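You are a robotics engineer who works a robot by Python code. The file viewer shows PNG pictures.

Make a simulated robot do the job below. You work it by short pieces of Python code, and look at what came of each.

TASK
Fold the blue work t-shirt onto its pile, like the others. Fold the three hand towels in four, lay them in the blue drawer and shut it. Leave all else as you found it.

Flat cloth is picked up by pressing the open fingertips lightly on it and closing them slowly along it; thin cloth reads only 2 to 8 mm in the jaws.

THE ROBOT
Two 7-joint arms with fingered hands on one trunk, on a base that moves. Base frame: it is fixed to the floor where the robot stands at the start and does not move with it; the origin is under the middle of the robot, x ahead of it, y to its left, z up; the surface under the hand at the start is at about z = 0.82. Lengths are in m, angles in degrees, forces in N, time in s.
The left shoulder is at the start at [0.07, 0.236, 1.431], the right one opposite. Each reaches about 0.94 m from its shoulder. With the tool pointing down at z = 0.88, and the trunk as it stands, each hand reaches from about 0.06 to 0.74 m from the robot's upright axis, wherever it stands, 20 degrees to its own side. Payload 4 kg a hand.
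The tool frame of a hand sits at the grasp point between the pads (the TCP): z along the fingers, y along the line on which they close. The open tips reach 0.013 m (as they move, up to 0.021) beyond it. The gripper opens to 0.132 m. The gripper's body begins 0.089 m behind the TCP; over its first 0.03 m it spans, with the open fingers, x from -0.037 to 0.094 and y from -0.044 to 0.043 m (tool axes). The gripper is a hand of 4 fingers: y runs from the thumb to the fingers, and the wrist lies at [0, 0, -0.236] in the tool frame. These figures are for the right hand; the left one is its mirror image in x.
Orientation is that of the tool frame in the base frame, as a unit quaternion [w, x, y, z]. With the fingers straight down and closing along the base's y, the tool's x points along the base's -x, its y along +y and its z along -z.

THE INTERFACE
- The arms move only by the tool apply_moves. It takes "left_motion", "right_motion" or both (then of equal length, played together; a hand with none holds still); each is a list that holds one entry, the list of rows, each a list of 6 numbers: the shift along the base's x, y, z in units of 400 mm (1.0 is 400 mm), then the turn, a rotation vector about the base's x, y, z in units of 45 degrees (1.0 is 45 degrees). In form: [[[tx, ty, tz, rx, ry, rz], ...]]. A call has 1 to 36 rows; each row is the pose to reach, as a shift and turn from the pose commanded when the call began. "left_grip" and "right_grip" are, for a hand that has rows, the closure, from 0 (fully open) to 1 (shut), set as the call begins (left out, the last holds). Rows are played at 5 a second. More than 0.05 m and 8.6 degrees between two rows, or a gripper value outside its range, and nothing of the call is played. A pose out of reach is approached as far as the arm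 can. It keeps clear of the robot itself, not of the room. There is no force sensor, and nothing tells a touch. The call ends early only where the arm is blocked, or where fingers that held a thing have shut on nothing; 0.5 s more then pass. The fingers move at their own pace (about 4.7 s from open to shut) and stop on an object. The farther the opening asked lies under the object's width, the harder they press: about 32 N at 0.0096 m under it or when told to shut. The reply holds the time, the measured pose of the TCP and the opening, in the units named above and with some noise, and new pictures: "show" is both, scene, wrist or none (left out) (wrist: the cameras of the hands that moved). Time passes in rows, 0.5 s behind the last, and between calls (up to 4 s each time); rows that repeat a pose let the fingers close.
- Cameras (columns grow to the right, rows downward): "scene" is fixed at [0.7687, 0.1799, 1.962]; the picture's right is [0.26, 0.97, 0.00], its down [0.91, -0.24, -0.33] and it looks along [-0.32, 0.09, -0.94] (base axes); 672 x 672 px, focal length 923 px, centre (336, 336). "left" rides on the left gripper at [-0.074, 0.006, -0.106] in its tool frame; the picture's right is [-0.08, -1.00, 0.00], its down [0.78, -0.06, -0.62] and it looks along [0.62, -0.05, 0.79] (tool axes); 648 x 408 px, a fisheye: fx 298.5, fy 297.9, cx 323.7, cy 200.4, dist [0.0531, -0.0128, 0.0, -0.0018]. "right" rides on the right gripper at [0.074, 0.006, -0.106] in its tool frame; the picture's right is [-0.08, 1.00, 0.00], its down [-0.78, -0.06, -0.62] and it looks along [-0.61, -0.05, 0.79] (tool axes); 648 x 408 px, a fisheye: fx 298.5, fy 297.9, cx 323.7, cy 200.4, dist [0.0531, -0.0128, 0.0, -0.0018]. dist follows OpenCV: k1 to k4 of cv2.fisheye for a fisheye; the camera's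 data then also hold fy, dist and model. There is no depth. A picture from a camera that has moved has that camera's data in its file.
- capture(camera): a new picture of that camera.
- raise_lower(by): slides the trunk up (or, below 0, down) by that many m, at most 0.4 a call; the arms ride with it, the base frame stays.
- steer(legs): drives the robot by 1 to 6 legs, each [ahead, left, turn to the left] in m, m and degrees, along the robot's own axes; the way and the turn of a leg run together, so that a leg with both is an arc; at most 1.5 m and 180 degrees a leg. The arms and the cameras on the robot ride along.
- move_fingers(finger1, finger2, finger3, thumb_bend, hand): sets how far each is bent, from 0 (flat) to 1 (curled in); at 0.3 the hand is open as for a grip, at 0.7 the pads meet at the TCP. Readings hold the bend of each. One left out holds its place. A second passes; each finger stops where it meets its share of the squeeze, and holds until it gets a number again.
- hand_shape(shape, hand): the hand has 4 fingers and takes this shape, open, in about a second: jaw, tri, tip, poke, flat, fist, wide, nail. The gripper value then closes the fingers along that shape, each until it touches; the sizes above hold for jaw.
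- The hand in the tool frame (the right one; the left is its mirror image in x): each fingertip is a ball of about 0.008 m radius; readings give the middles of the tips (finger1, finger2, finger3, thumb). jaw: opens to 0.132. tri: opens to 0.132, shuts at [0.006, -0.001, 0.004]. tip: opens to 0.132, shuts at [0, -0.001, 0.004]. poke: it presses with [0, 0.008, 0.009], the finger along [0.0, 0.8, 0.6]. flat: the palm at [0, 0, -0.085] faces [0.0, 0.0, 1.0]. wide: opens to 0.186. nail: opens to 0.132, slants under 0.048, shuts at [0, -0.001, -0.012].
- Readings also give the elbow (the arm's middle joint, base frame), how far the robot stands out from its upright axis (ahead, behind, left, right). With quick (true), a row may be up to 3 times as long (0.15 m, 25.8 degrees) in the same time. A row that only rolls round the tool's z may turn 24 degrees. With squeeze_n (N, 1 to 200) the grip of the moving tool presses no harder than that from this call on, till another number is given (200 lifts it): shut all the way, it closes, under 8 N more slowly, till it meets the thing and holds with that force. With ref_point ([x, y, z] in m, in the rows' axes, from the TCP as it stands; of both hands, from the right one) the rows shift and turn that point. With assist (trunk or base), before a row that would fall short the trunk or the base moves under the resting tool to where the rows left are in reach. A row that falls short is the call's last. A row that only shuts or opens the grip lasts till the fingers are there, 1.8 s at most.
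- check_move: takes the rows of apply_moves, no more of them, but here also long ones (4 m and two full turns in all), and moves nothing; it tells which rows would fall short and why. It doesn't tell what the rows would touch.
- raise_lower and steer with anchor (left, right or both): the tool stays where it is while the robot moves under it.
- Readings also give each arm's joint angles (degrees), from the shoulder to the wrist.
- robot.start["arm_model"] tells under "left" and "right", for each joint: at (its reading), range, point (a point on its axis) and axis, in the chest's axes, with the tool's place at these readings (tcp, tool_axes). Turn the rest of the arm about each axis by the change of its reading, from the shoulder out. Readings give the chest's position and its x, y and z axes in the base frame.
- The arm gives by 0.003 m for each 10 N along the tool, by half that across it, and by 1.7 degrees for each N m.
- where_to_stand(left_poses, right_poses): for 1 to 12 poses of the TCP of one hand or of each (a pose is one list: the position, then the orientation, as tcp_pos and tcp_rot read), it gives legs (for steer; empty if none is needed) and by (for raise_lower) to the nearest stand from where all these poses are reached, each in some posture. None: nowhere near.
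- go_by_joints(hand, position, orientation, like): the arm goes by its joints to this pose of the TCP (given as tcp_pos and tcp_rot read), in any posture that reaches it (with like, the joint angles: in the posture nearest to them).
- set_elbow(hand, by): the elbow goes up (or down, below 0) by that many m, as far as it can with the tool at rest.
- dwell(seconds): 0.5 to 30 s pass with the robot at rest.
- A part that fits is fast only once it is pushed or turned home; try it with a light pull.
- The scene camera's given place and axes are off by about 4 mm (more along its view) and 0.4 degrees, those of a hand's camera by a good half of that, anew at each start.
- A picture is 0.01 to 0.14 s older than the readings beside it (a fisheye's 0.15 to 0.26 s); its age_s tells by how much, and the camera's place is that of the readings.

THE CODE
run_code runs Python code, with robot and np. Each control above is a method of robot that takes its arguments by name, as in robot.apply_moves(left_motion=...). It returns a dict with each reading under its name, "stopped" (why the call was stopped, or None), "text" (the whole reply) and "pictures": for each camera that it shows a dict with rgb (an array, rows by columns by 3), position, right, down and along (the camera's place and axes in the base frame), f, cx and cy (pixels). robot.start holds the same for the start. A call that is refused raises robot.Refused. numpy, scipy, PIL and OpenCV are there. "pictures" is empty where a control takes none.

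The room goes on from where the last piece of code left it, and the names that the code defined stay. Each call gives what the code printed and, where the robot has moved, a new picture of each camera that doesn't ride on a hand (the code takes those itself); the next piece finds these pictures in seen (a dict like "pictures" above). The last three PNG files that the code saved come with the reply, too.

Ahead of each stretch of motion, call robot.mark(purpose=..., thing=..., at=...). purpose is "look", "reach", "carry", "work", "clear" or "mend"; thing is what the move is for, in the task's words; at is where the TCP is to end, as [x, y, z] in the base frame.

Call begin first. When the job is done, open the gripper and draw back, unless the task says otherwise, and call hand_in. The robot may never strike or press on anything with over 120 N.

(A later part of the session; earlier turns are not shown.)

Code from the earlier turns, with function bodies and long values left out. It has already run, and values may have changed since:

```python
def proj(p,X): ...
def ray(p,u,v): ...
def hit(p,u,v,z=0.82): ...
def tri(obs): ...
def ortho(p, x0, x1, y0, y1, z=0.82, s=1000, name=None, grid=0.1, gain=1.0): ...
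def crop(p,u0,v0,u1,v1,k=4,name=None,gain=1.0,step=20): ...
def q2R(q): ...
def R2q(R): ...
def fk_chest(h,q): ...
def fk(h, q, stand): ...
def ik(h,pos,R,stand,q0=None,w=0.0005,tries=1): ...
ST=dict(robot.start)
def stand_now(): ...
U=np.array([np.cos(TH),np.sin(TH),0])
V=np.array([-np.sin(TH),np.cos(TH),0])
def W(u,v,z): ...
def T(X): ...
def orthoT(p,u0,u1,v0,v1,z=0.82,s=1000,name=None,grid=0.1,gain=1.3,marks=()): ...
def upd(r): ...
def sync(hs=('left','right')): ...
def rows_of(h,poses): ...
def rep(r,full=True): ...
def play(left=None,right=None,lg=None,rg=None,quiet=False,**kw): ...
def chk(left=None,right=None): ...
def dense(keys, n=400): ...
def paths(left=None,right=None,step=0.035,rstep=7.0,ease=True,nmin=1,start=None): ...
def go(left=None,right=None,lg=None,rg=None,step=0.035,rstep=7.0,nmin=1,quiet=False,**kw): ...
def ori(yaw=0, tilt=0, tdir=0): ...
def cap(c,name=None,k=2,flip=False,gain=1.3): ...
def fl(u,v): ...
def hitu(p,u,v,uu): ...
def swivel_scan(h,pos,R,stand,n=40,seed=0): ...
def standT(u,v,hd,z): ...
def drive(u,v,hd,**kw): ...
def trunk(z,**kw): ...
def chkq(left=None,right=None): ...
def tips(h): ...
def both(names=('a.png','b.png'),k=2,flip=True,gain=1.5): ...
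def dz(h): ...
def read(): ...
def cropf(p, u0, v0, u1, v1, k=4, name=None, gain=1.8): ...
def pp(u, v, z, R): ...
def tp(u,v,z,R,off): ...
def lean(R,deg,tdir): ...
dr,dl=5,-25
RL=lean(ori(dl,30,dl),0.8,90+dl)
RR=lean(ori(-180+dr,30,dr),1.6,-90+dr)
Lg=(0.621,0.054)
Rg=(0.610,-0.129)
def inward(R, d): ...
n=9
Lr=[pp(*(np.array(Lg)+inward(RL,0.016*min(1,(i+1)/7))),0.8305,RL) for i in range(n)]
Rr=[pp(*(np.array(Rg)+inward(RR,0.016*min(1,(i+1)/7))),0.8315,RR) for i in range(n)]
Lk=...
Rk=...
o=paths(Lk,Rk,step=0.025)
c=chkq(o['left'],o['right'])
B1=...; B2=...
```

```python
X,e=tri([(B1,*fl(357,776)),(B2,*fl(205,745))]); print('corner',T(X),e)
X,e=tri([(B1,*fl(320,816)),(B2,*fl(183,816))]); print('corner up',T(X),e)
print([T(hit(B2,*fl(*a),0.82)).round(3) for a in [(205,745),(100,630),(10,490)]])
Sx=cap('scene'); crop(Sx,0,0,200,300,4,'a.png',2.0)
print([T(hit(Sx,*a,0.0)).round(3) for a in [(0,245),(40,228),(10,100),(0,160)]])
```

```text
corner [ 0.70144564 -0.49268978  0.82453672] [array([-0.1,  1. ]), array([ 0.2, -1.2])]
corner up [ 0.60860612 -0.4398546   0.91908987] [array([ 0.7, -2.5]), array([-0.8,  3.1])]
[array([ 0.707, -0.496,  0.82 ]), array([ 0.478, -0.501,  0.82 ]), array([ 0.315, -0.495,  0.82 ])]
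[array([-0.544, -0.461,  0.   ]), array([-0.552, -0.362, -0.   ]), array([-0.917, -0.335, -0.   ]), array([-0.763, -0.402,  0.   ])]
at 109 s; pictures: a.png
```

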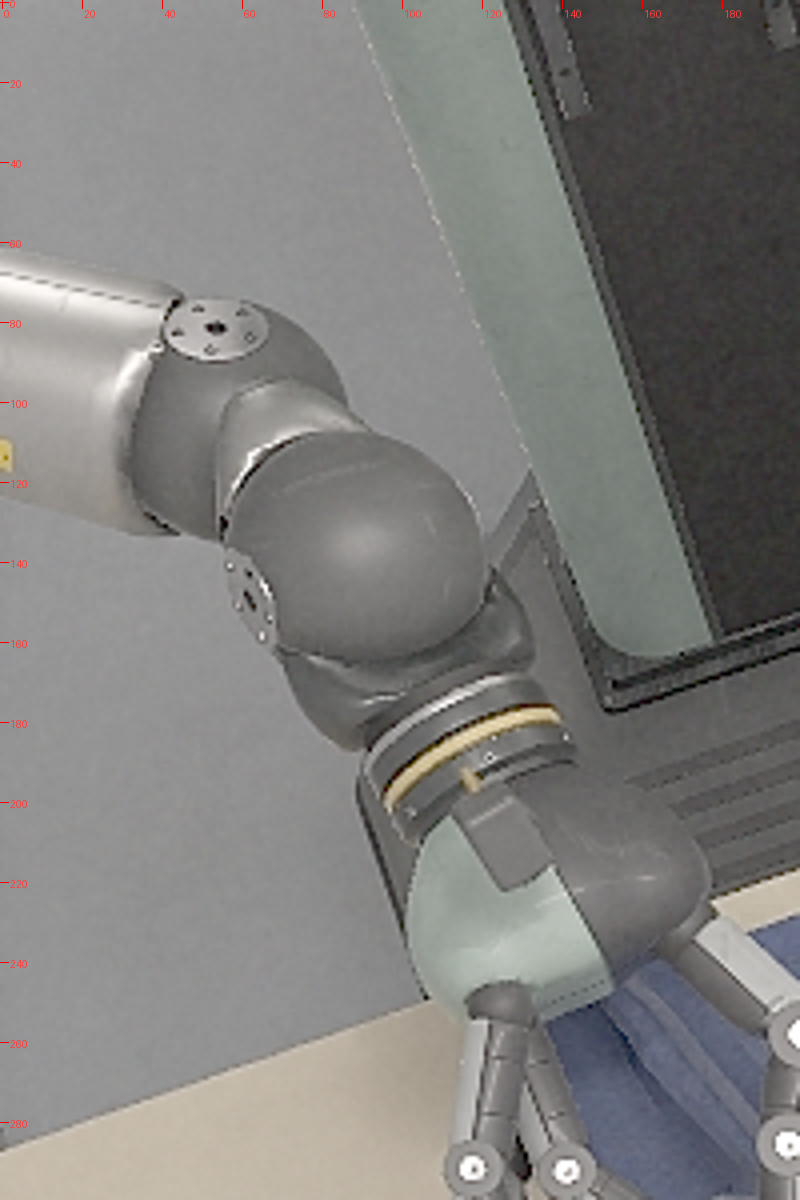

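```python
RL=ori(-16,80,-16); RR=ori(-177,80,3)
Lk=[pp(0.098,0.060,0.900,RL)]; Rk=[pp(0.098,-0.095,0.900,RR)]
o=paths(Lk,Rk,step=0.015); c=chkq(o['left'],o['right']); print(c)
if 'every' in c:
    go(Lk,Rk,step=0.015)
    B1,B2=both()
    orthoT(cap('scene'),-0.1,0.6,-0.4,0.4,z=0.83,name='c.png',s=1500,gain=1.6)
```

```text
every row is in reach
t=111.1 stopped=None
 L uvz=[0.093  0.0614 0.9006] err_mm=[-0.2  0.1 -0.3] 0.3deg w=0.0 q=[-25.9, 5.4, -30.0, 112.8, 14.8, -5.8, 82.5] elb=[-0.45  0.29  0.99]
 R uvz=[ 0.0925 -0.0953  0.9019] err_mm=[-0.6 -0.1  1. ] 0.2deg w=0.0026 q=[-6.1, 32.0, -62.0, 113.6, 60.4, -13.8, 101.1] elb=[-0.34 -0.36  1.01]
 base=[-0.218, 0.1715, 6.9] chest z=1.3152 out=[0.52, 0.29, 0.32, 0.47]
at 111 s; pictures: scene, a.png, b.png, c.png
```

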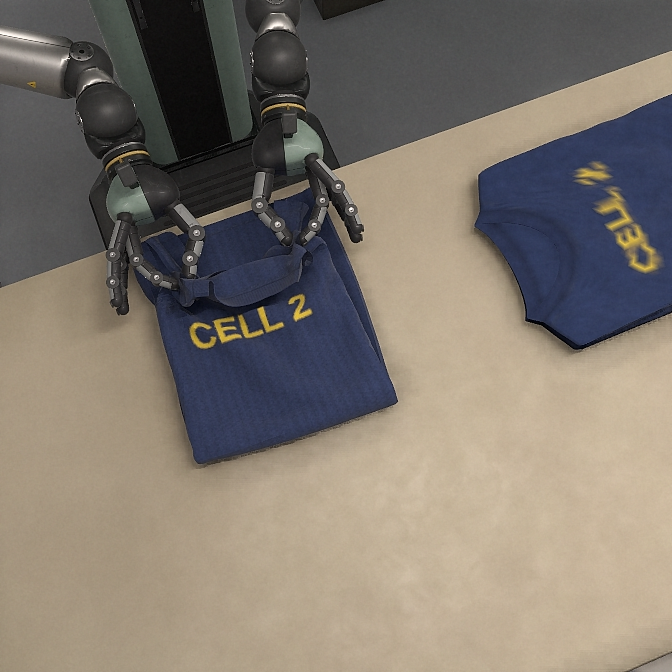

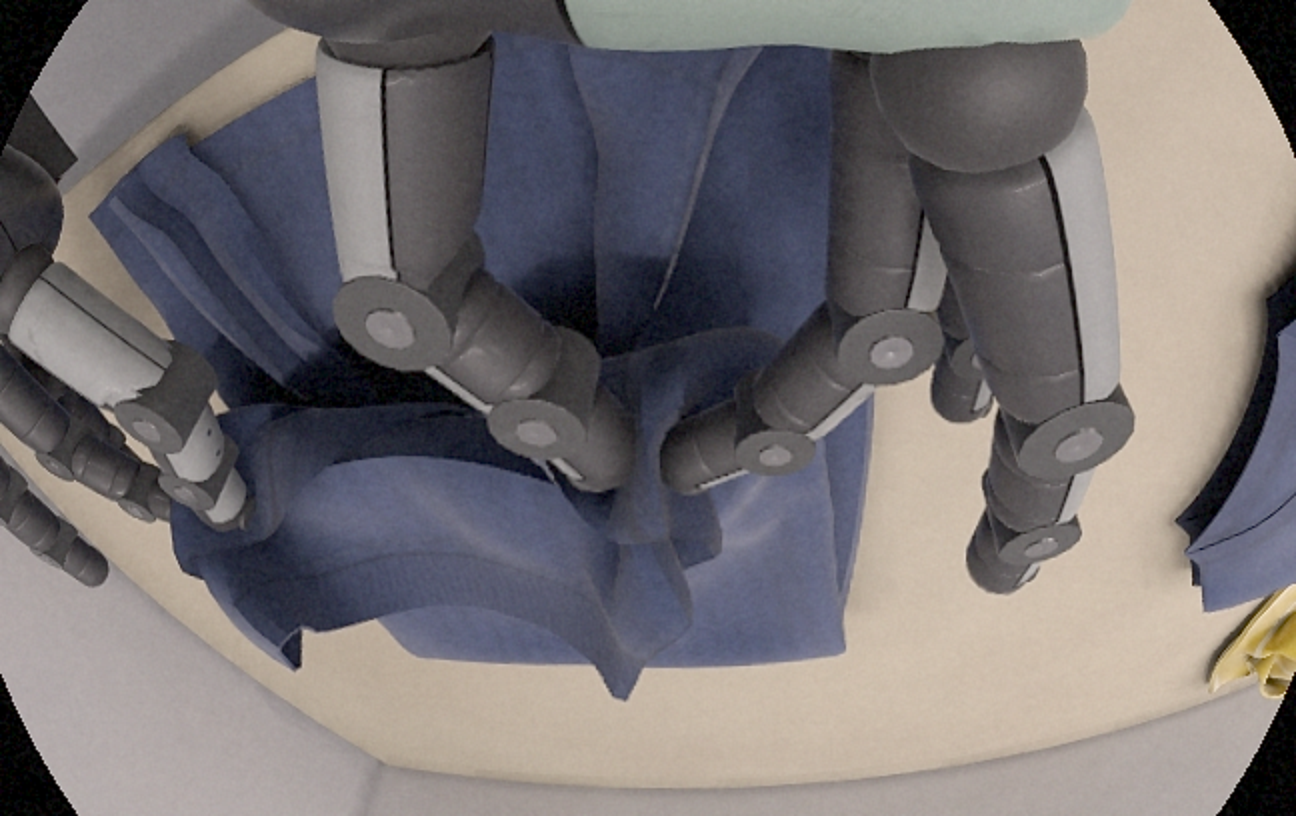

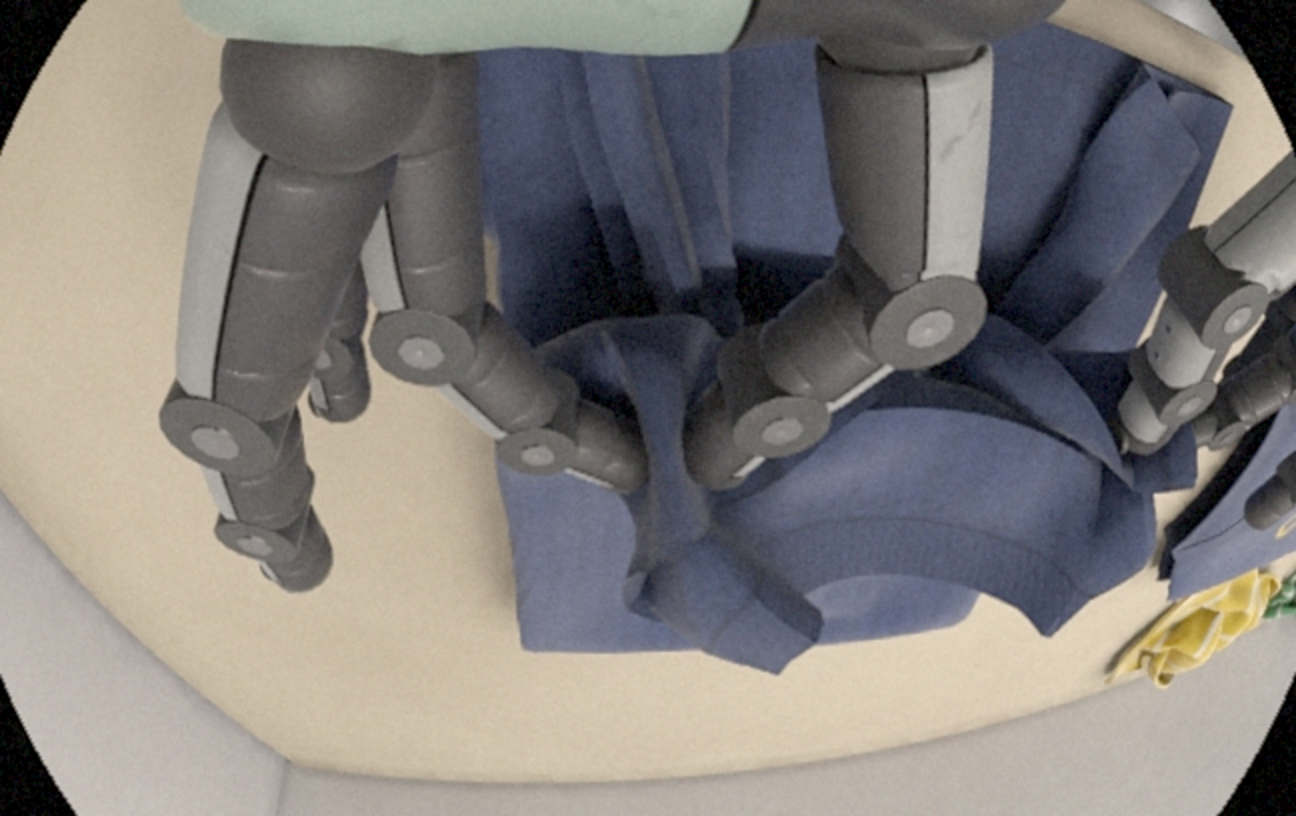

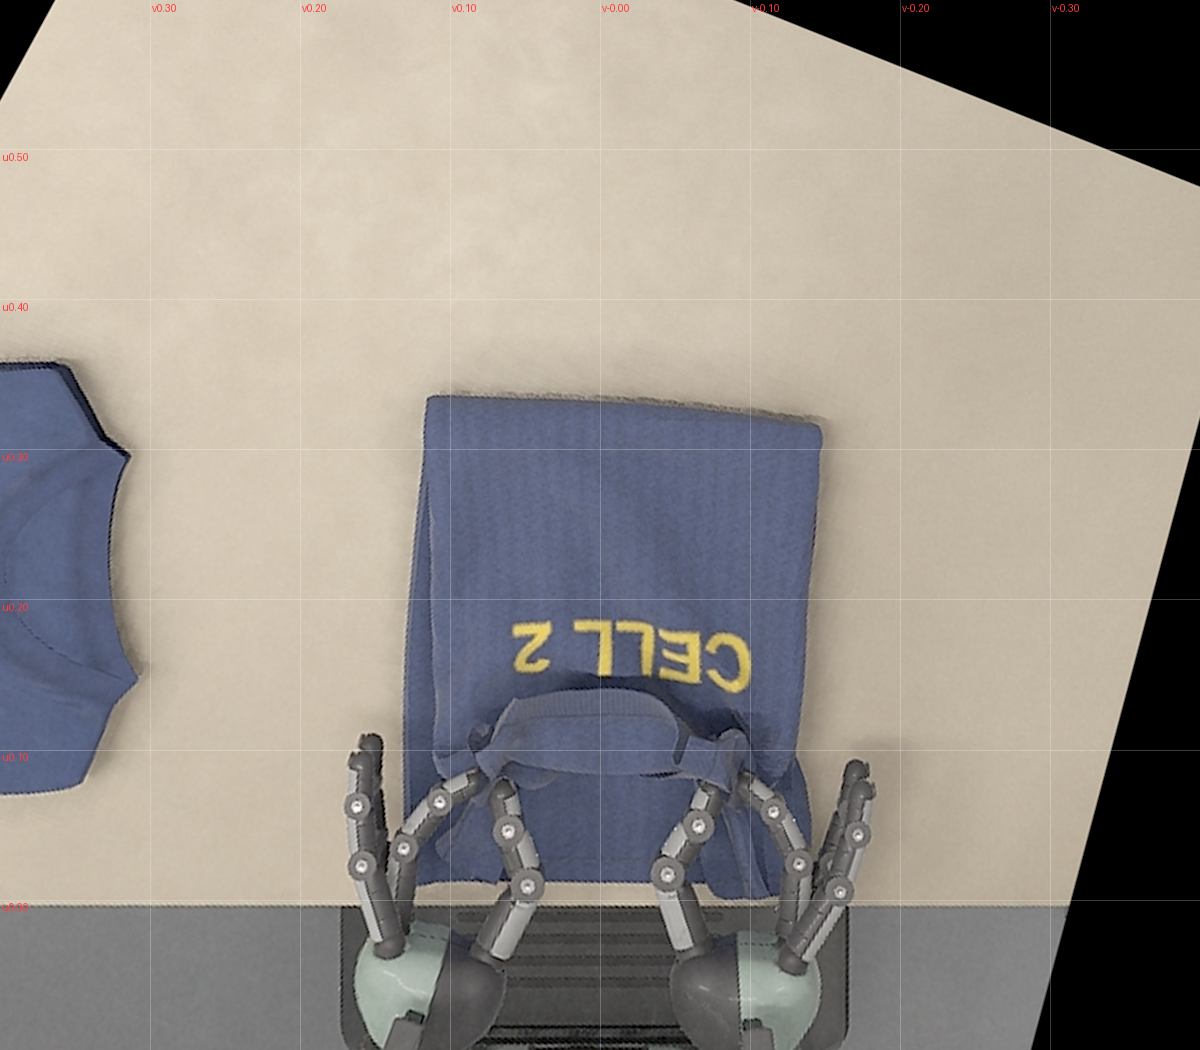

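```python
robot.mark(purpose='clear',thing='blue work t-shirt',at=[float(x) for x in W(0.05,0.06,0.91)])
Lr=[pp(0.098-0.0012*i*i*0.6,0.060,0.900+0.0008*i,RL) for i in range(1,9)]
Rr=[pp(0.098-0.0012*i*i*0.6,-0.095,0.900+0.0008*i,RR) for i in range(1,9)]
c=chkq(Lr,Rr); print(c)
play(Lr,Rr,lg=0.68,rg=0.68)
B1,B2=both()
orthoT(cap('scene'),-0.1,0.6,-0.4,0.4,z=0.83,name='c.png',s=1500,gain=1.6)
```

```text
every row is in reach
t=113.8 stopped=None
 L uvz=[0.0465 0.0613 0.9078] err_mm=[-0.7 -0.   0.5] 0.2deg w=0.0426 q=[-32.9, 6.8, -32.0, 117.5, 16.4, -2.9, 79.9] elb=[-0.49  0.3   1.01]
 R uvz=[ 0.0456 -0.0957  0.9078] err_mm=[-1.4 -0.4  0.5] 0.2deg w=0.0422 q=[-11.1, 33.6, -64.9, 118.2, 64.8, -9.9, 97.5] elb=[-0.37 -0.37  1.01]
 base=[-0.218, 0.1715, 6.9] chest z=1.315 out=[0.47, 0.29, 0.33, 0.48]
at 114 s; pictures: scene, a.png, b.png, c.png
```

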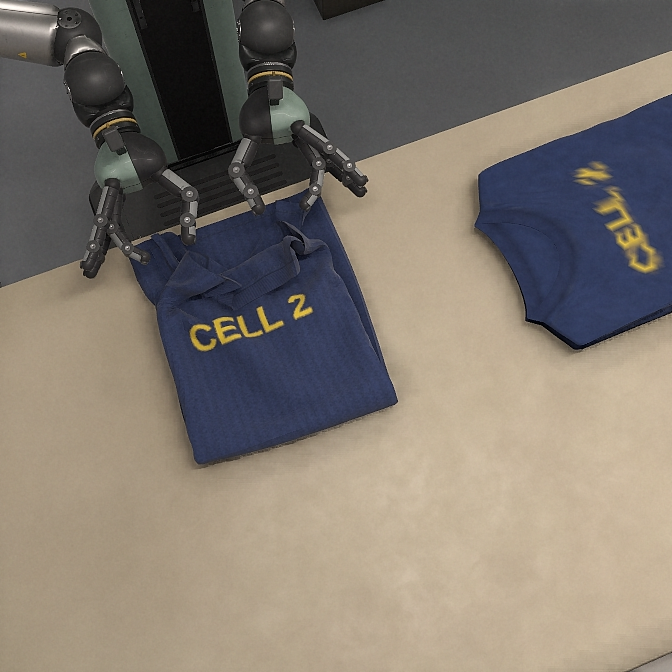

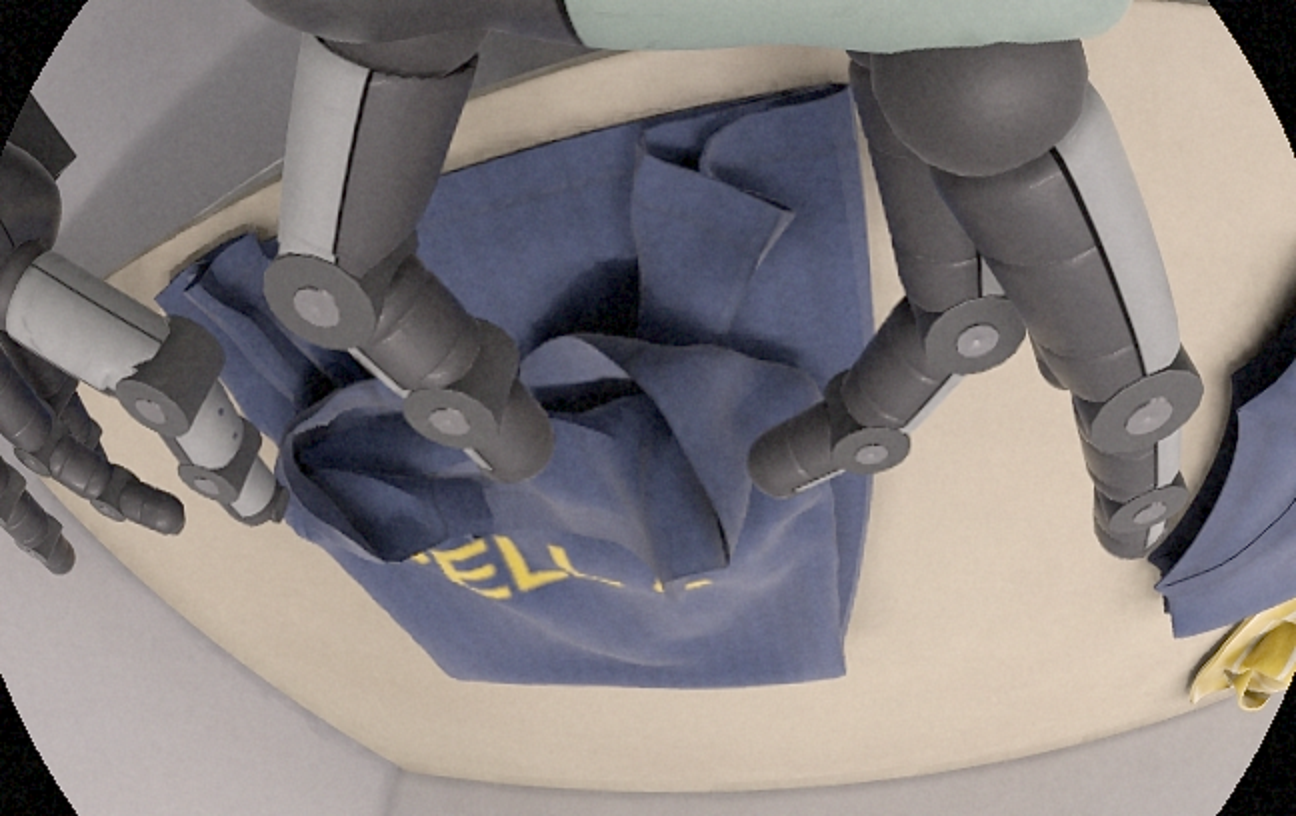

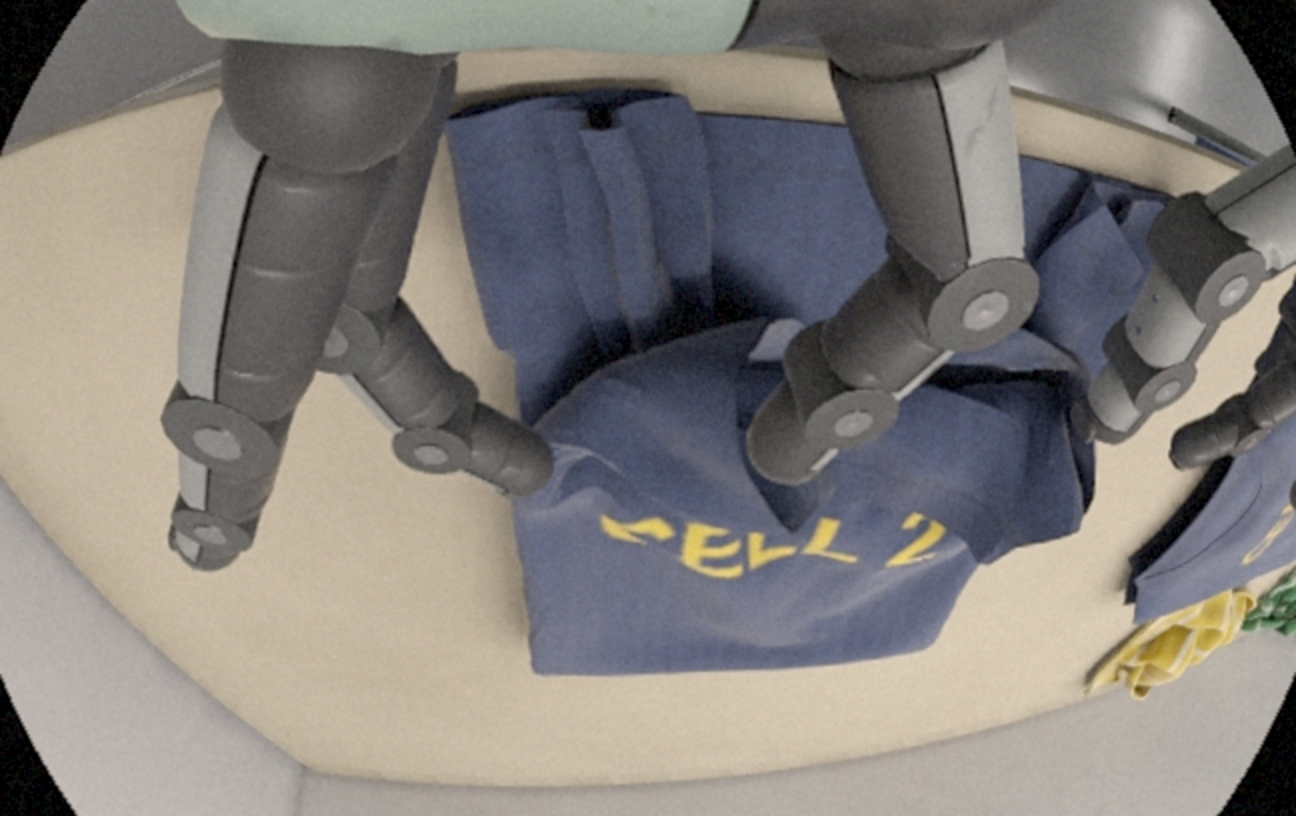

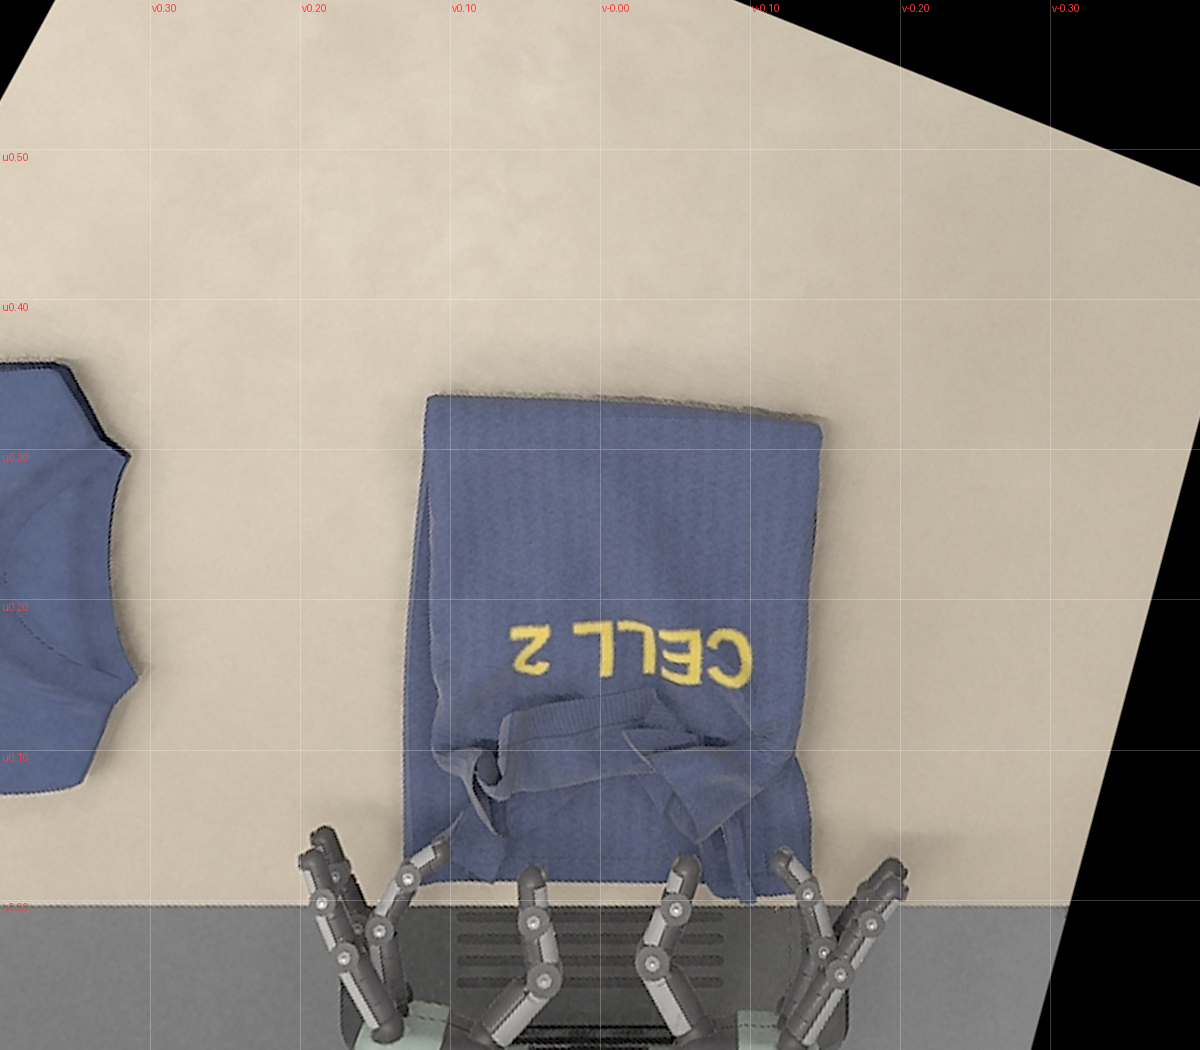

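```python
robot.mark(purpose='reach',thing='blue work t-shirt, folded edge',at=[float(x) for x in W(0.287,0.078,0.84)])
trunk(1.41)
RL=ori(-94,16,-94); RR=ori(-94,16,86)
Lk=[(W(0.11,0.07,0.975),ori(-50,50,-25)),(W(0.165,0.075,0.935),ori(-85,22,-55)),(W(0.175,0.076,0.915),RL)]
Rk=[(W(0.10,-0.11,0.975),ori(-140,50,10)),(W(0.15,-0.13,0.935),ori(-103,22,45)),(W(0.16,-0.137,0.915),RR)]
o=paths(Lk,Rk,step=0.035,rstep=8); c=chkq(o['left'],o['right']); print(len(o['left']),c)
if 'every' in c:
    play(o['left'][:7],o['right'][:7],lg=0.6,rg=0.6)
```

```text
t=115.5 stopped=None
 L uvz=[0.0459 0.0608 1.0019] err_mm=[0. 0. 0.] 0.0deg w=0.0426 q=[-32.7, 7.2, -32.5, 117.4, 17.0, -2.8, 80.1] elb=[-0.48  0.3   1.1 ]
 R uvz=[ 0.0455 -0.0957  1.0022] err_mm=[0. 0. 0.] 0.0deg w=0.0422 q=[-11.1, 33.7, -65.1, 118.1, 64.9, -9.9, 97.6] elb=[-0.37 -0.37  1.11]
 base=[-0.2181, 0.1715, 6.9] chest z=1.4098 out=[0.47, 0.29, 0.34, 0.48]
15 every row is in reach
t=118.1 stopped=None
 L uvz=[0.1175 0.0703 0.9719] err_mm=[ 1.3 -0.4  0.4] 0.4deg w=0.0518 q=[-9.0, 11.6, -25.4, 118.9, -8.2, -57.6, 75.1] elb=[-0.34  0.33  1.07]
 R uvz=[ 0.1067 -0.1113  0.9711] err_mm=[ 1.1  0.5 -0.4] 0.1deg w=0.0521 q=[8.2, 48.8, -53.1, 125.1, 8.2, -57.7, 108.4] elb=[-0.27 -0.44  1.17]
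 base=[-0.218, 0.1715, 6.9] chest z=1.41 out=[0.59, 0.29, 0.36, 0.56]
at 118 s; pictures: scene
```

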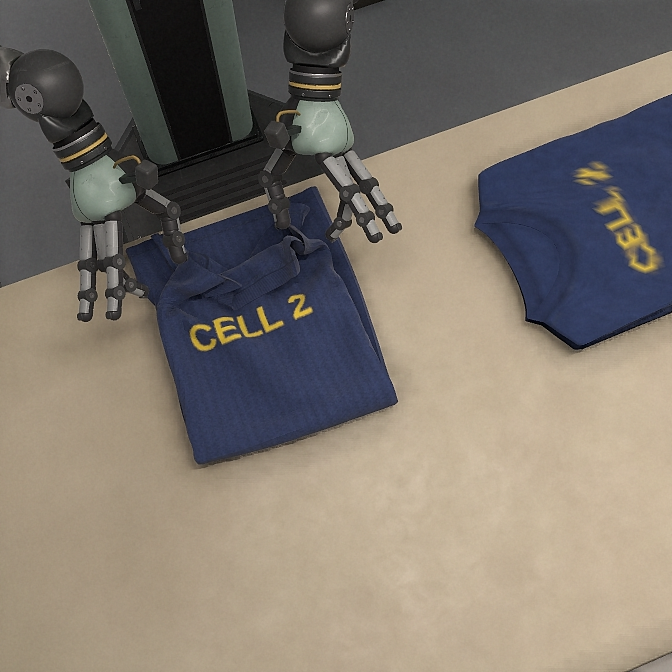

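```python
r=robot.set_elbow(hand='right',by=-0.10); upd(r); sync(); rep(r)
drive(-0.28,0.085,0)
Lk=[(W(0.28,0.085,0.925),ori(-85,22,-55)),(W(0.287,0.074,0.885),RL)]
Rk=[(W(0.265,-0.12,0.925),ori(-103,22,45)),(W(0.271,-0.133,0.885),RR)]
o=paths(Lk,Rk,step=0.035,rstep=8); c=chkq(o['left'],o['right']); print(len(o['left']),c)
if 'every' in c:
    play(o['left'][:5],o['right'][:5])
```

```text
t=119.8 stopped=None
 L uvz=[0.1177 0.0707 0.9716] err_mm=[0. 0. 0.] 0.0deg w=0.0518 q=[-8.9, 11.5, -25.3, 118.8, -8.3, -57.6, 75.1] elb=[-0.34  0.33  1.07]
 R uvz=[ 0.1074 -0.1108  0.9711] err_mm=[0. 0. 0.] 0.0deg w=0.0521 q=[-17.2, 16.5, -16.9, 125.0, -1.4, -56.7, 72.9] elb=[-0.39 -0.29  1.08]
 base=[-0.2181, 0.1715, 6.9] chest z=1.4097 out=[0.59, 0.29, 0.36, 0.4]
t=121.7 stopped=None
 L uvz=[0.2287 0.1195 0.9717] err_mm=[0. 0. 0.] 0.0deg w=0.0518 q=[-9.0, 11.1, -24.3, 118.8, -10.7, -57.8, 76.2] elb=[-0.23  0.37  1.07]
 R uvz=[ 0.2179 -0.0618  0.971 ] err_mm=[0. 0. 0.] 0.0deg w=0.0521 q=[-17.4, 16.6, -17.1, 125.1, -1.1, -56.6, 72.9] elb=[-0.28 -0.24  1.08]
 base=[-0.1126, 0.2309, 6.7] chest z=1.41 out=[0.59, 0.29, 0.36, 0.4]
 leg [ 0.11   0.048 -0.1  ] stand uv [-0.278  0.083  0.   ] -0.1
9 every row is in reach
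t=123.8 stopped=None
 L uvz=[0.2753 0.0886 0.9345] err_mm=[ 0.6 -1.1 -0.2] 0.2deg w=0.0518 q=[12.1, -9.0, -3.9, 92.7, -63.5, -78.2, 80.6] elb=[-0.11  0.26  1.08]
 R uvz=[ 0.2608 -0.114   0.9345] err_mm=[ 0.6 -1.  -0.1] 0.2deg w=0.0521 q=[12.0, 22.5, -5.0, 101.2, -81.8, -53.2, 114.2] elb=[-0.11 -0.28  1.1 ]
 base=[-0.1128, 0.2308, 6.7] chest z=1.4099 out=[0.66, 0.29, 0.3, 0.44]
at 124 s; pictures: scene
```

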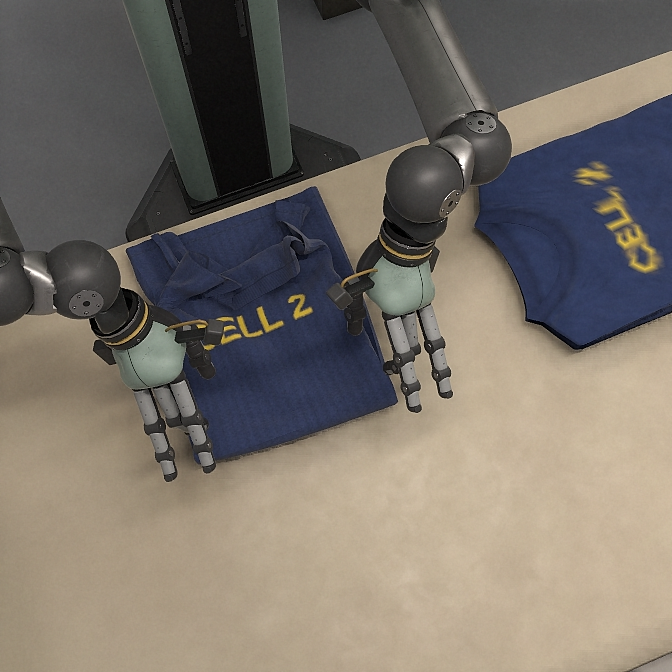

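```python
B1=cap('left');B2=cap('right')
orthoT(B1,0.15,0.42,-0.25,0.2,s=2500,z=0.835,name='a.png',grid=0.05,gain=1.6,marks=[(0.32,0.076),(0.253,0.08)])
orthoT(B2,0.15,0.42,-0.25,0.2,s=2500,z=0.835,name='b.png',grid=0.05,gain=1.6,marks=[(0.305,-0.135),(0.238,-0.13)])
for tl,tr in [(16,16),(16,8),(20,3),(12,5)]:
    RL=ori(-94,tl,-94); RR=ori(-94,tr,86)
    Lk=[pp(0.287,0.076,0.88,RL),pp(0.287,0.076,0.838,RL),pp(0.26,0.076,0.90,lean(RL,15,0)),pp(0.26,0.078,1.0,lean(RL,32,0)),pp(0.28,0.08,1.14,lean(RL,48,0))]
    Rk=[pp(0.271,-0.133,0.88,RR),pp(0.271,-0.133,0.838,RR),pp(0.25,-0.133,0.90,lean(RR,15,0)),pp(0.26,-0.132,1.0,lean(RR,32,0)),pp(0.28,-0.13,1.14,lean(RR,48,0))]
    o=paths(Lk,Rk,step=0.035,rstep=8); print(tl,tr,len(o['left']),chkq(o['left'],o['right']))
```

```text
16 16 15 every row is in reach
16 8 15 every row is in reach
20 3 16 every row is in reach
12 5 15 every row is in reach
at 124 s; pictures: scene, a.png, b.png
```

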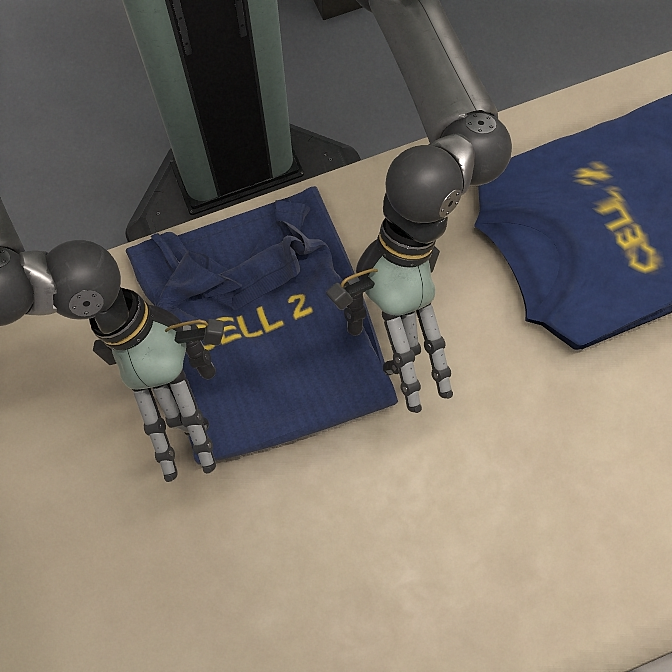

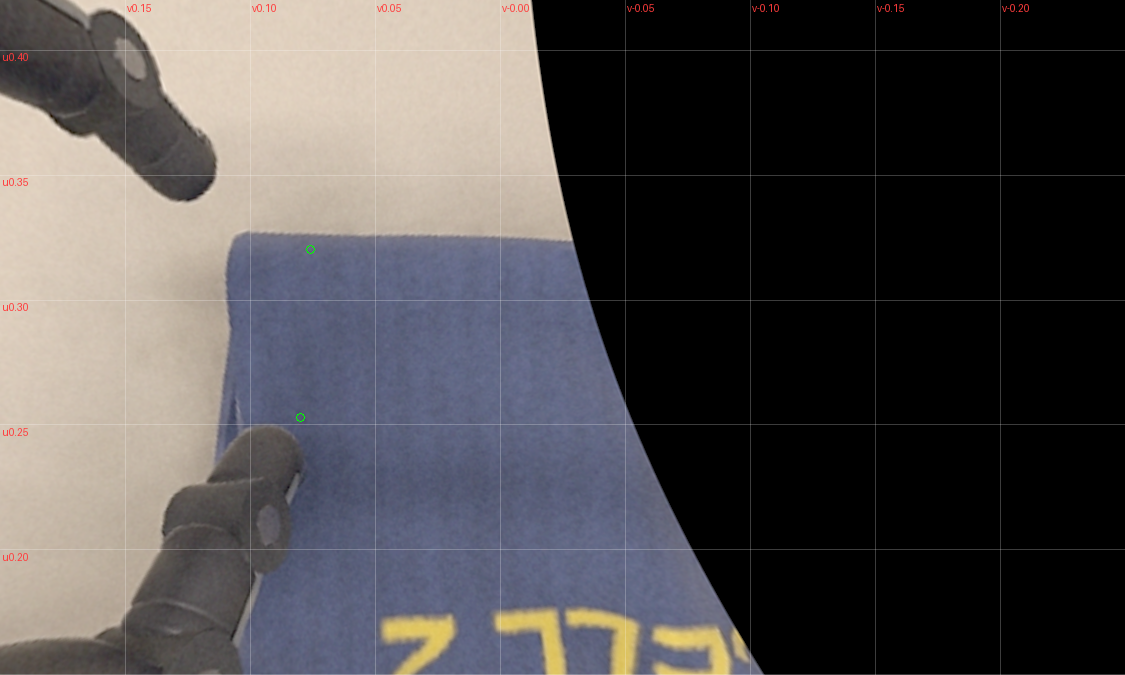

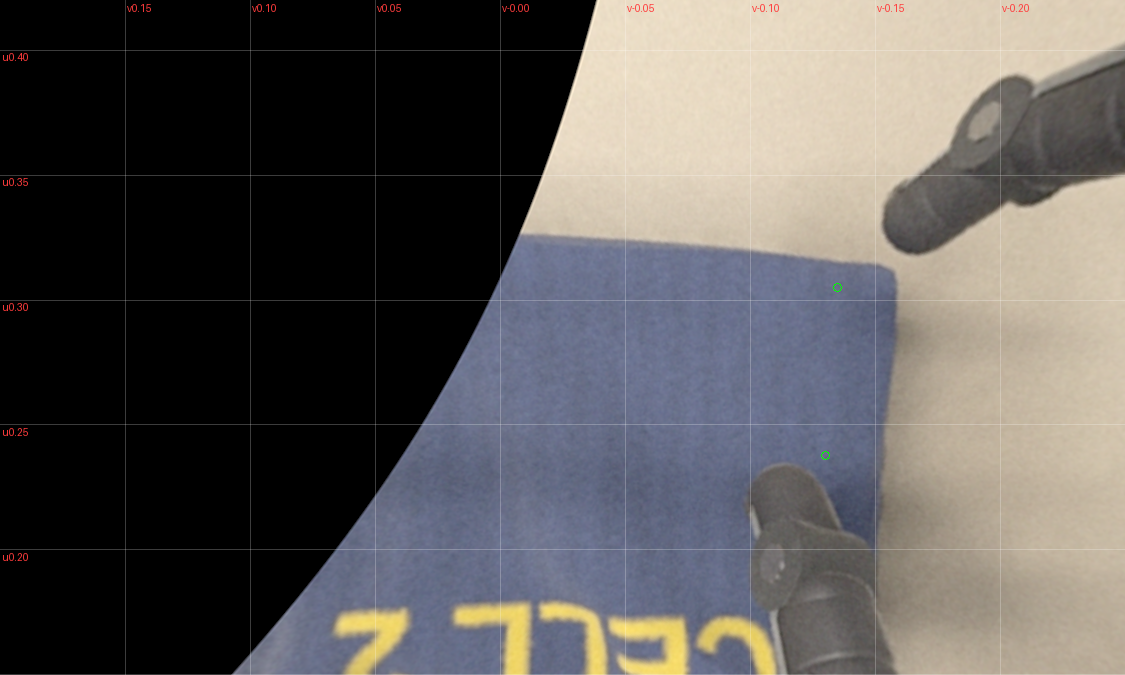

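```python
RL=lean(ori(-92,14,-92),0.8,0); RR=lean(ori(-95,6,85),1.3,0)
Lg=(0.280,0.078); Rg=(0.268,-0.128)
go([pp(*Lg,0.875,RL),pp(*Lg,0.848,RL),pp(*Lg,0.835,RL)],[pp(*Rg,0.875,RR),pp(*Rg,0.848,RR),pp(*Rg,0.835,RR)],step=0.016)
print(tips('left').round(4),tips('right').round(4))
B1=cap('left');B2=cap('right')
cropf(B1,160,100,480,340,3,'a.png',2.0); cropf(B2,160,100,480,340,3,'b.png',2.0)
```

```text
t=125.9 stopped=None
 L uvz=[0.2807 0.0781 0.8419] err_mm=[ 0.7 -1.1  2. ] 0.3deg w=0.0515 q=[29.8, -6.0, -12.3, 55.7, -62.3, -73.6, 73.1] elb=[-0.01  0.28  1.13]
 R uvz=[ 0.2692 -0.1303  0.8434] err_mm=[ 1.3 -1.8  3.4] 0.2deg w=0.0525 q=[43.5, 31.2, -54.8, 69.3, -75.2, -32.9, 114.2] elb=[ 0.02 -0.31  1.2 ]
 base=[-0.1129, 0.2308, 6.7] chest z=1.411 out=[0.68, 0.29, 0.3, 0.48]
[[0.3819 0.0547 0.86  ]
 [0.3139 0.0754 0.8365]
 [0.3852 0.0989 0.8501]
 [0.245  0.0786 0.8369]] [[ 0.3656 -0.1168  0.8539]
 [ 0.3031 -0.1333  0.8388]
 [ 0.3658 -0.1629  0.8533]
 [ 0.2327 -0.1275  0.8375]]
at 126 s; pictures: scene, a.png, b.png
```

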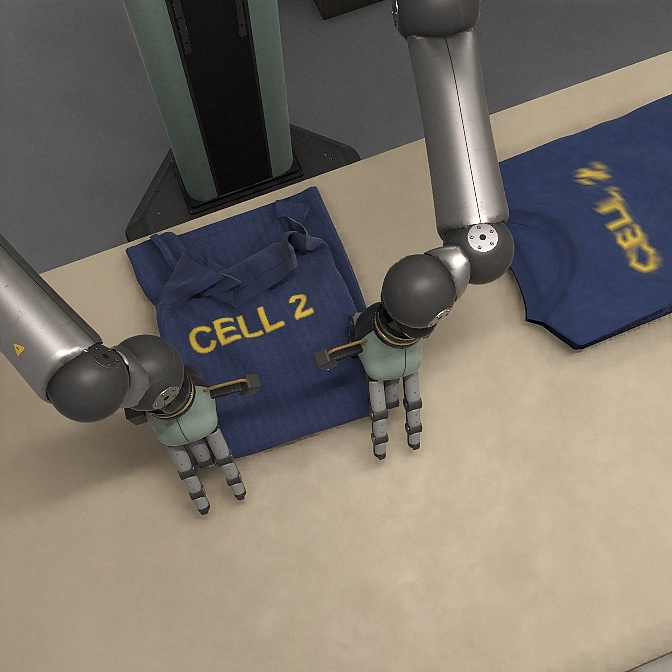

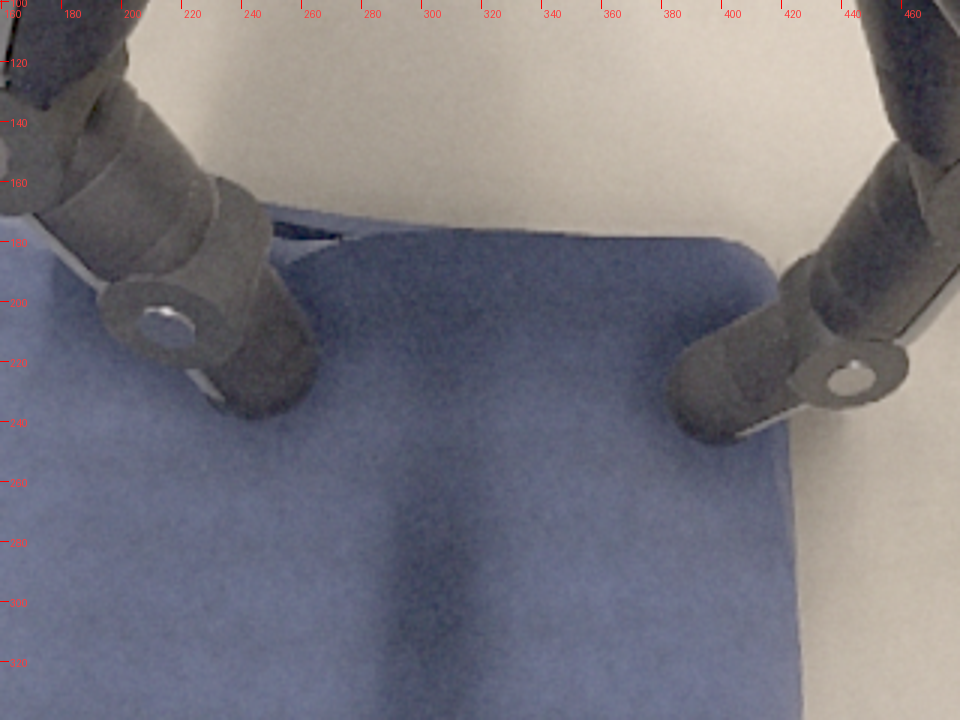

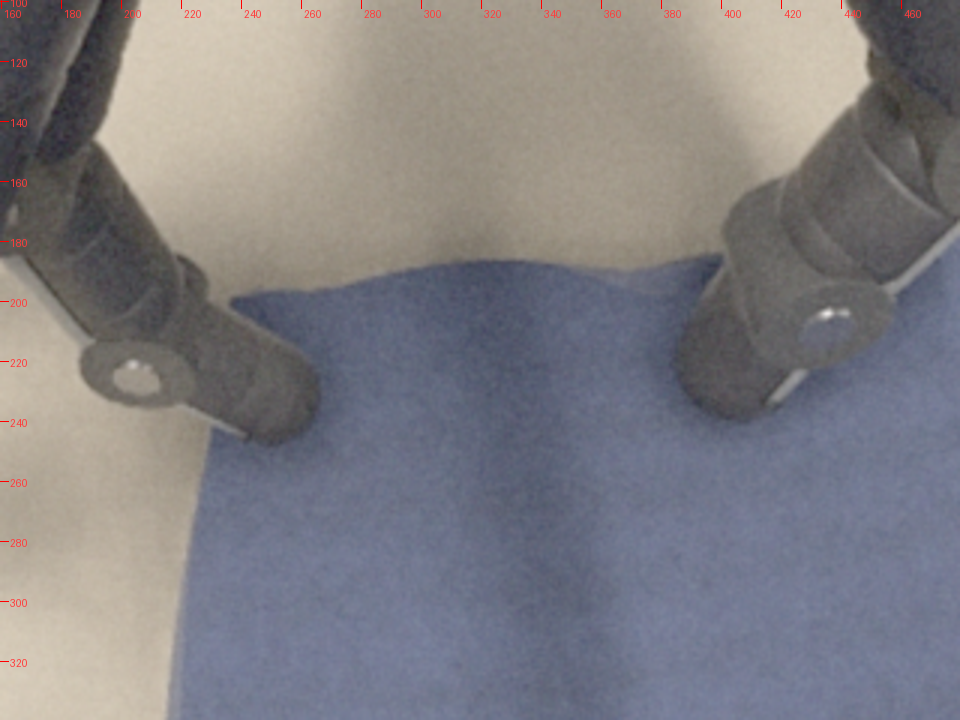

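```python
robot.mark(purpose='carry',thing='folded blue t-shirt onto its pile',at=[float(x) for x in W(0.11,0.62,0.875)])
n=9
play([pp(*Lg,0.834,RL)]*n,[pp(*Rg,0.835,RR)]*n,lg=1,rg=1,squeeze_n=16)
print(ST['left_fingertips'],ST['right_fingertips'])
go([pp(0.275,0.079,0.86,lean(RL,4,0)),pp(0.265,0.080,0.90,lean(RL,13,0))],[pp(0.264,-0.129,0.86,lean(RR,4,0)),pp(0.258,-0.13,0.90,lean(RR,13,0))],step=0.018)
print(ST['left_fingertips'],ST['right_fingertips'])
B1,B2=both()
```

```text
t=128.3 stopped=None
 L uvz=[0.2811 0.078  0.8414] err_mm=[ 1.1 -1.2  2.5] 0.3deg w=0.0191 q=[29.8, -6.0, -12.3, 55.7, -62.3, -73.6, 73.1] elb=[-0.01  0.28  1.13]
 R uvz=[ 0.27   -0.1297  0.8433] err_mm=[ 2.2 -1.2  3.3] 0.1deg w=0.0224 q=[43.6, 31.1, -54.8, 69.2, -75.3, -32.8, 114.2] elb=[ 0.02 -0.31  1.2 ]
 base=[-0.1128, 0.2308, 6.7] chest z=1.4106 out=[0.67, 0.29, 0.3, 0.48]
[[-0.0227, 0.0998, -0.0101], [0.0009, 0.0116, 0.0035], [0.0234, 0.1012, -0.0112], [0.0001, -0.0181, 0.0033]] [[0.0229, 0.0998, -0.0096], [-0.0003, 0.0188, 0.0056], [-0.0231, 0.0981, -0.0084], [-0.0001, -0.0224, 0.0034]]
t=130.5 stopped=None
 L uvz=[0.2628 0.0813 0.9045] err_mm=[-1.1  0.  -0.2] 0.5deg w=0.0119 q=[17.7, -5.6, -11.6, 84.1, -70.1, -80.0, 80.2] elb=[-0.08  0.28  1.09]
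 R uvz=[ 0.2562 -0.1317  0.9056] err_mm=[-0.5 -1.1  0.8] 0.4deg w=0.0149 q=[37.0, 42.4, -50.7, 96.3, -72.2, -39.5, 122.9] elb=[-0.03 -0.37  1.2 ]
 base=[-0.1128, 0.2308, 6.7] chest z=1.4107 out=[0.63, 0.29, 0.3, 0.54]
[[-0.0231, 0.0776, 0.0043], [0.0001, 0.01, 0.0032], [0.0228, 0.0769, 0.0041], [-0.0007, -0.0138, 0.0031]] [[0.023, 0.0858, 0.0011], [0.0001, 0.0126, 0.004], [-0.0229, 0.0775, 0.0043], [0.0006, -0.0152, 0.002]]
at 131 s; pictures: scene, a.png, b.png
```

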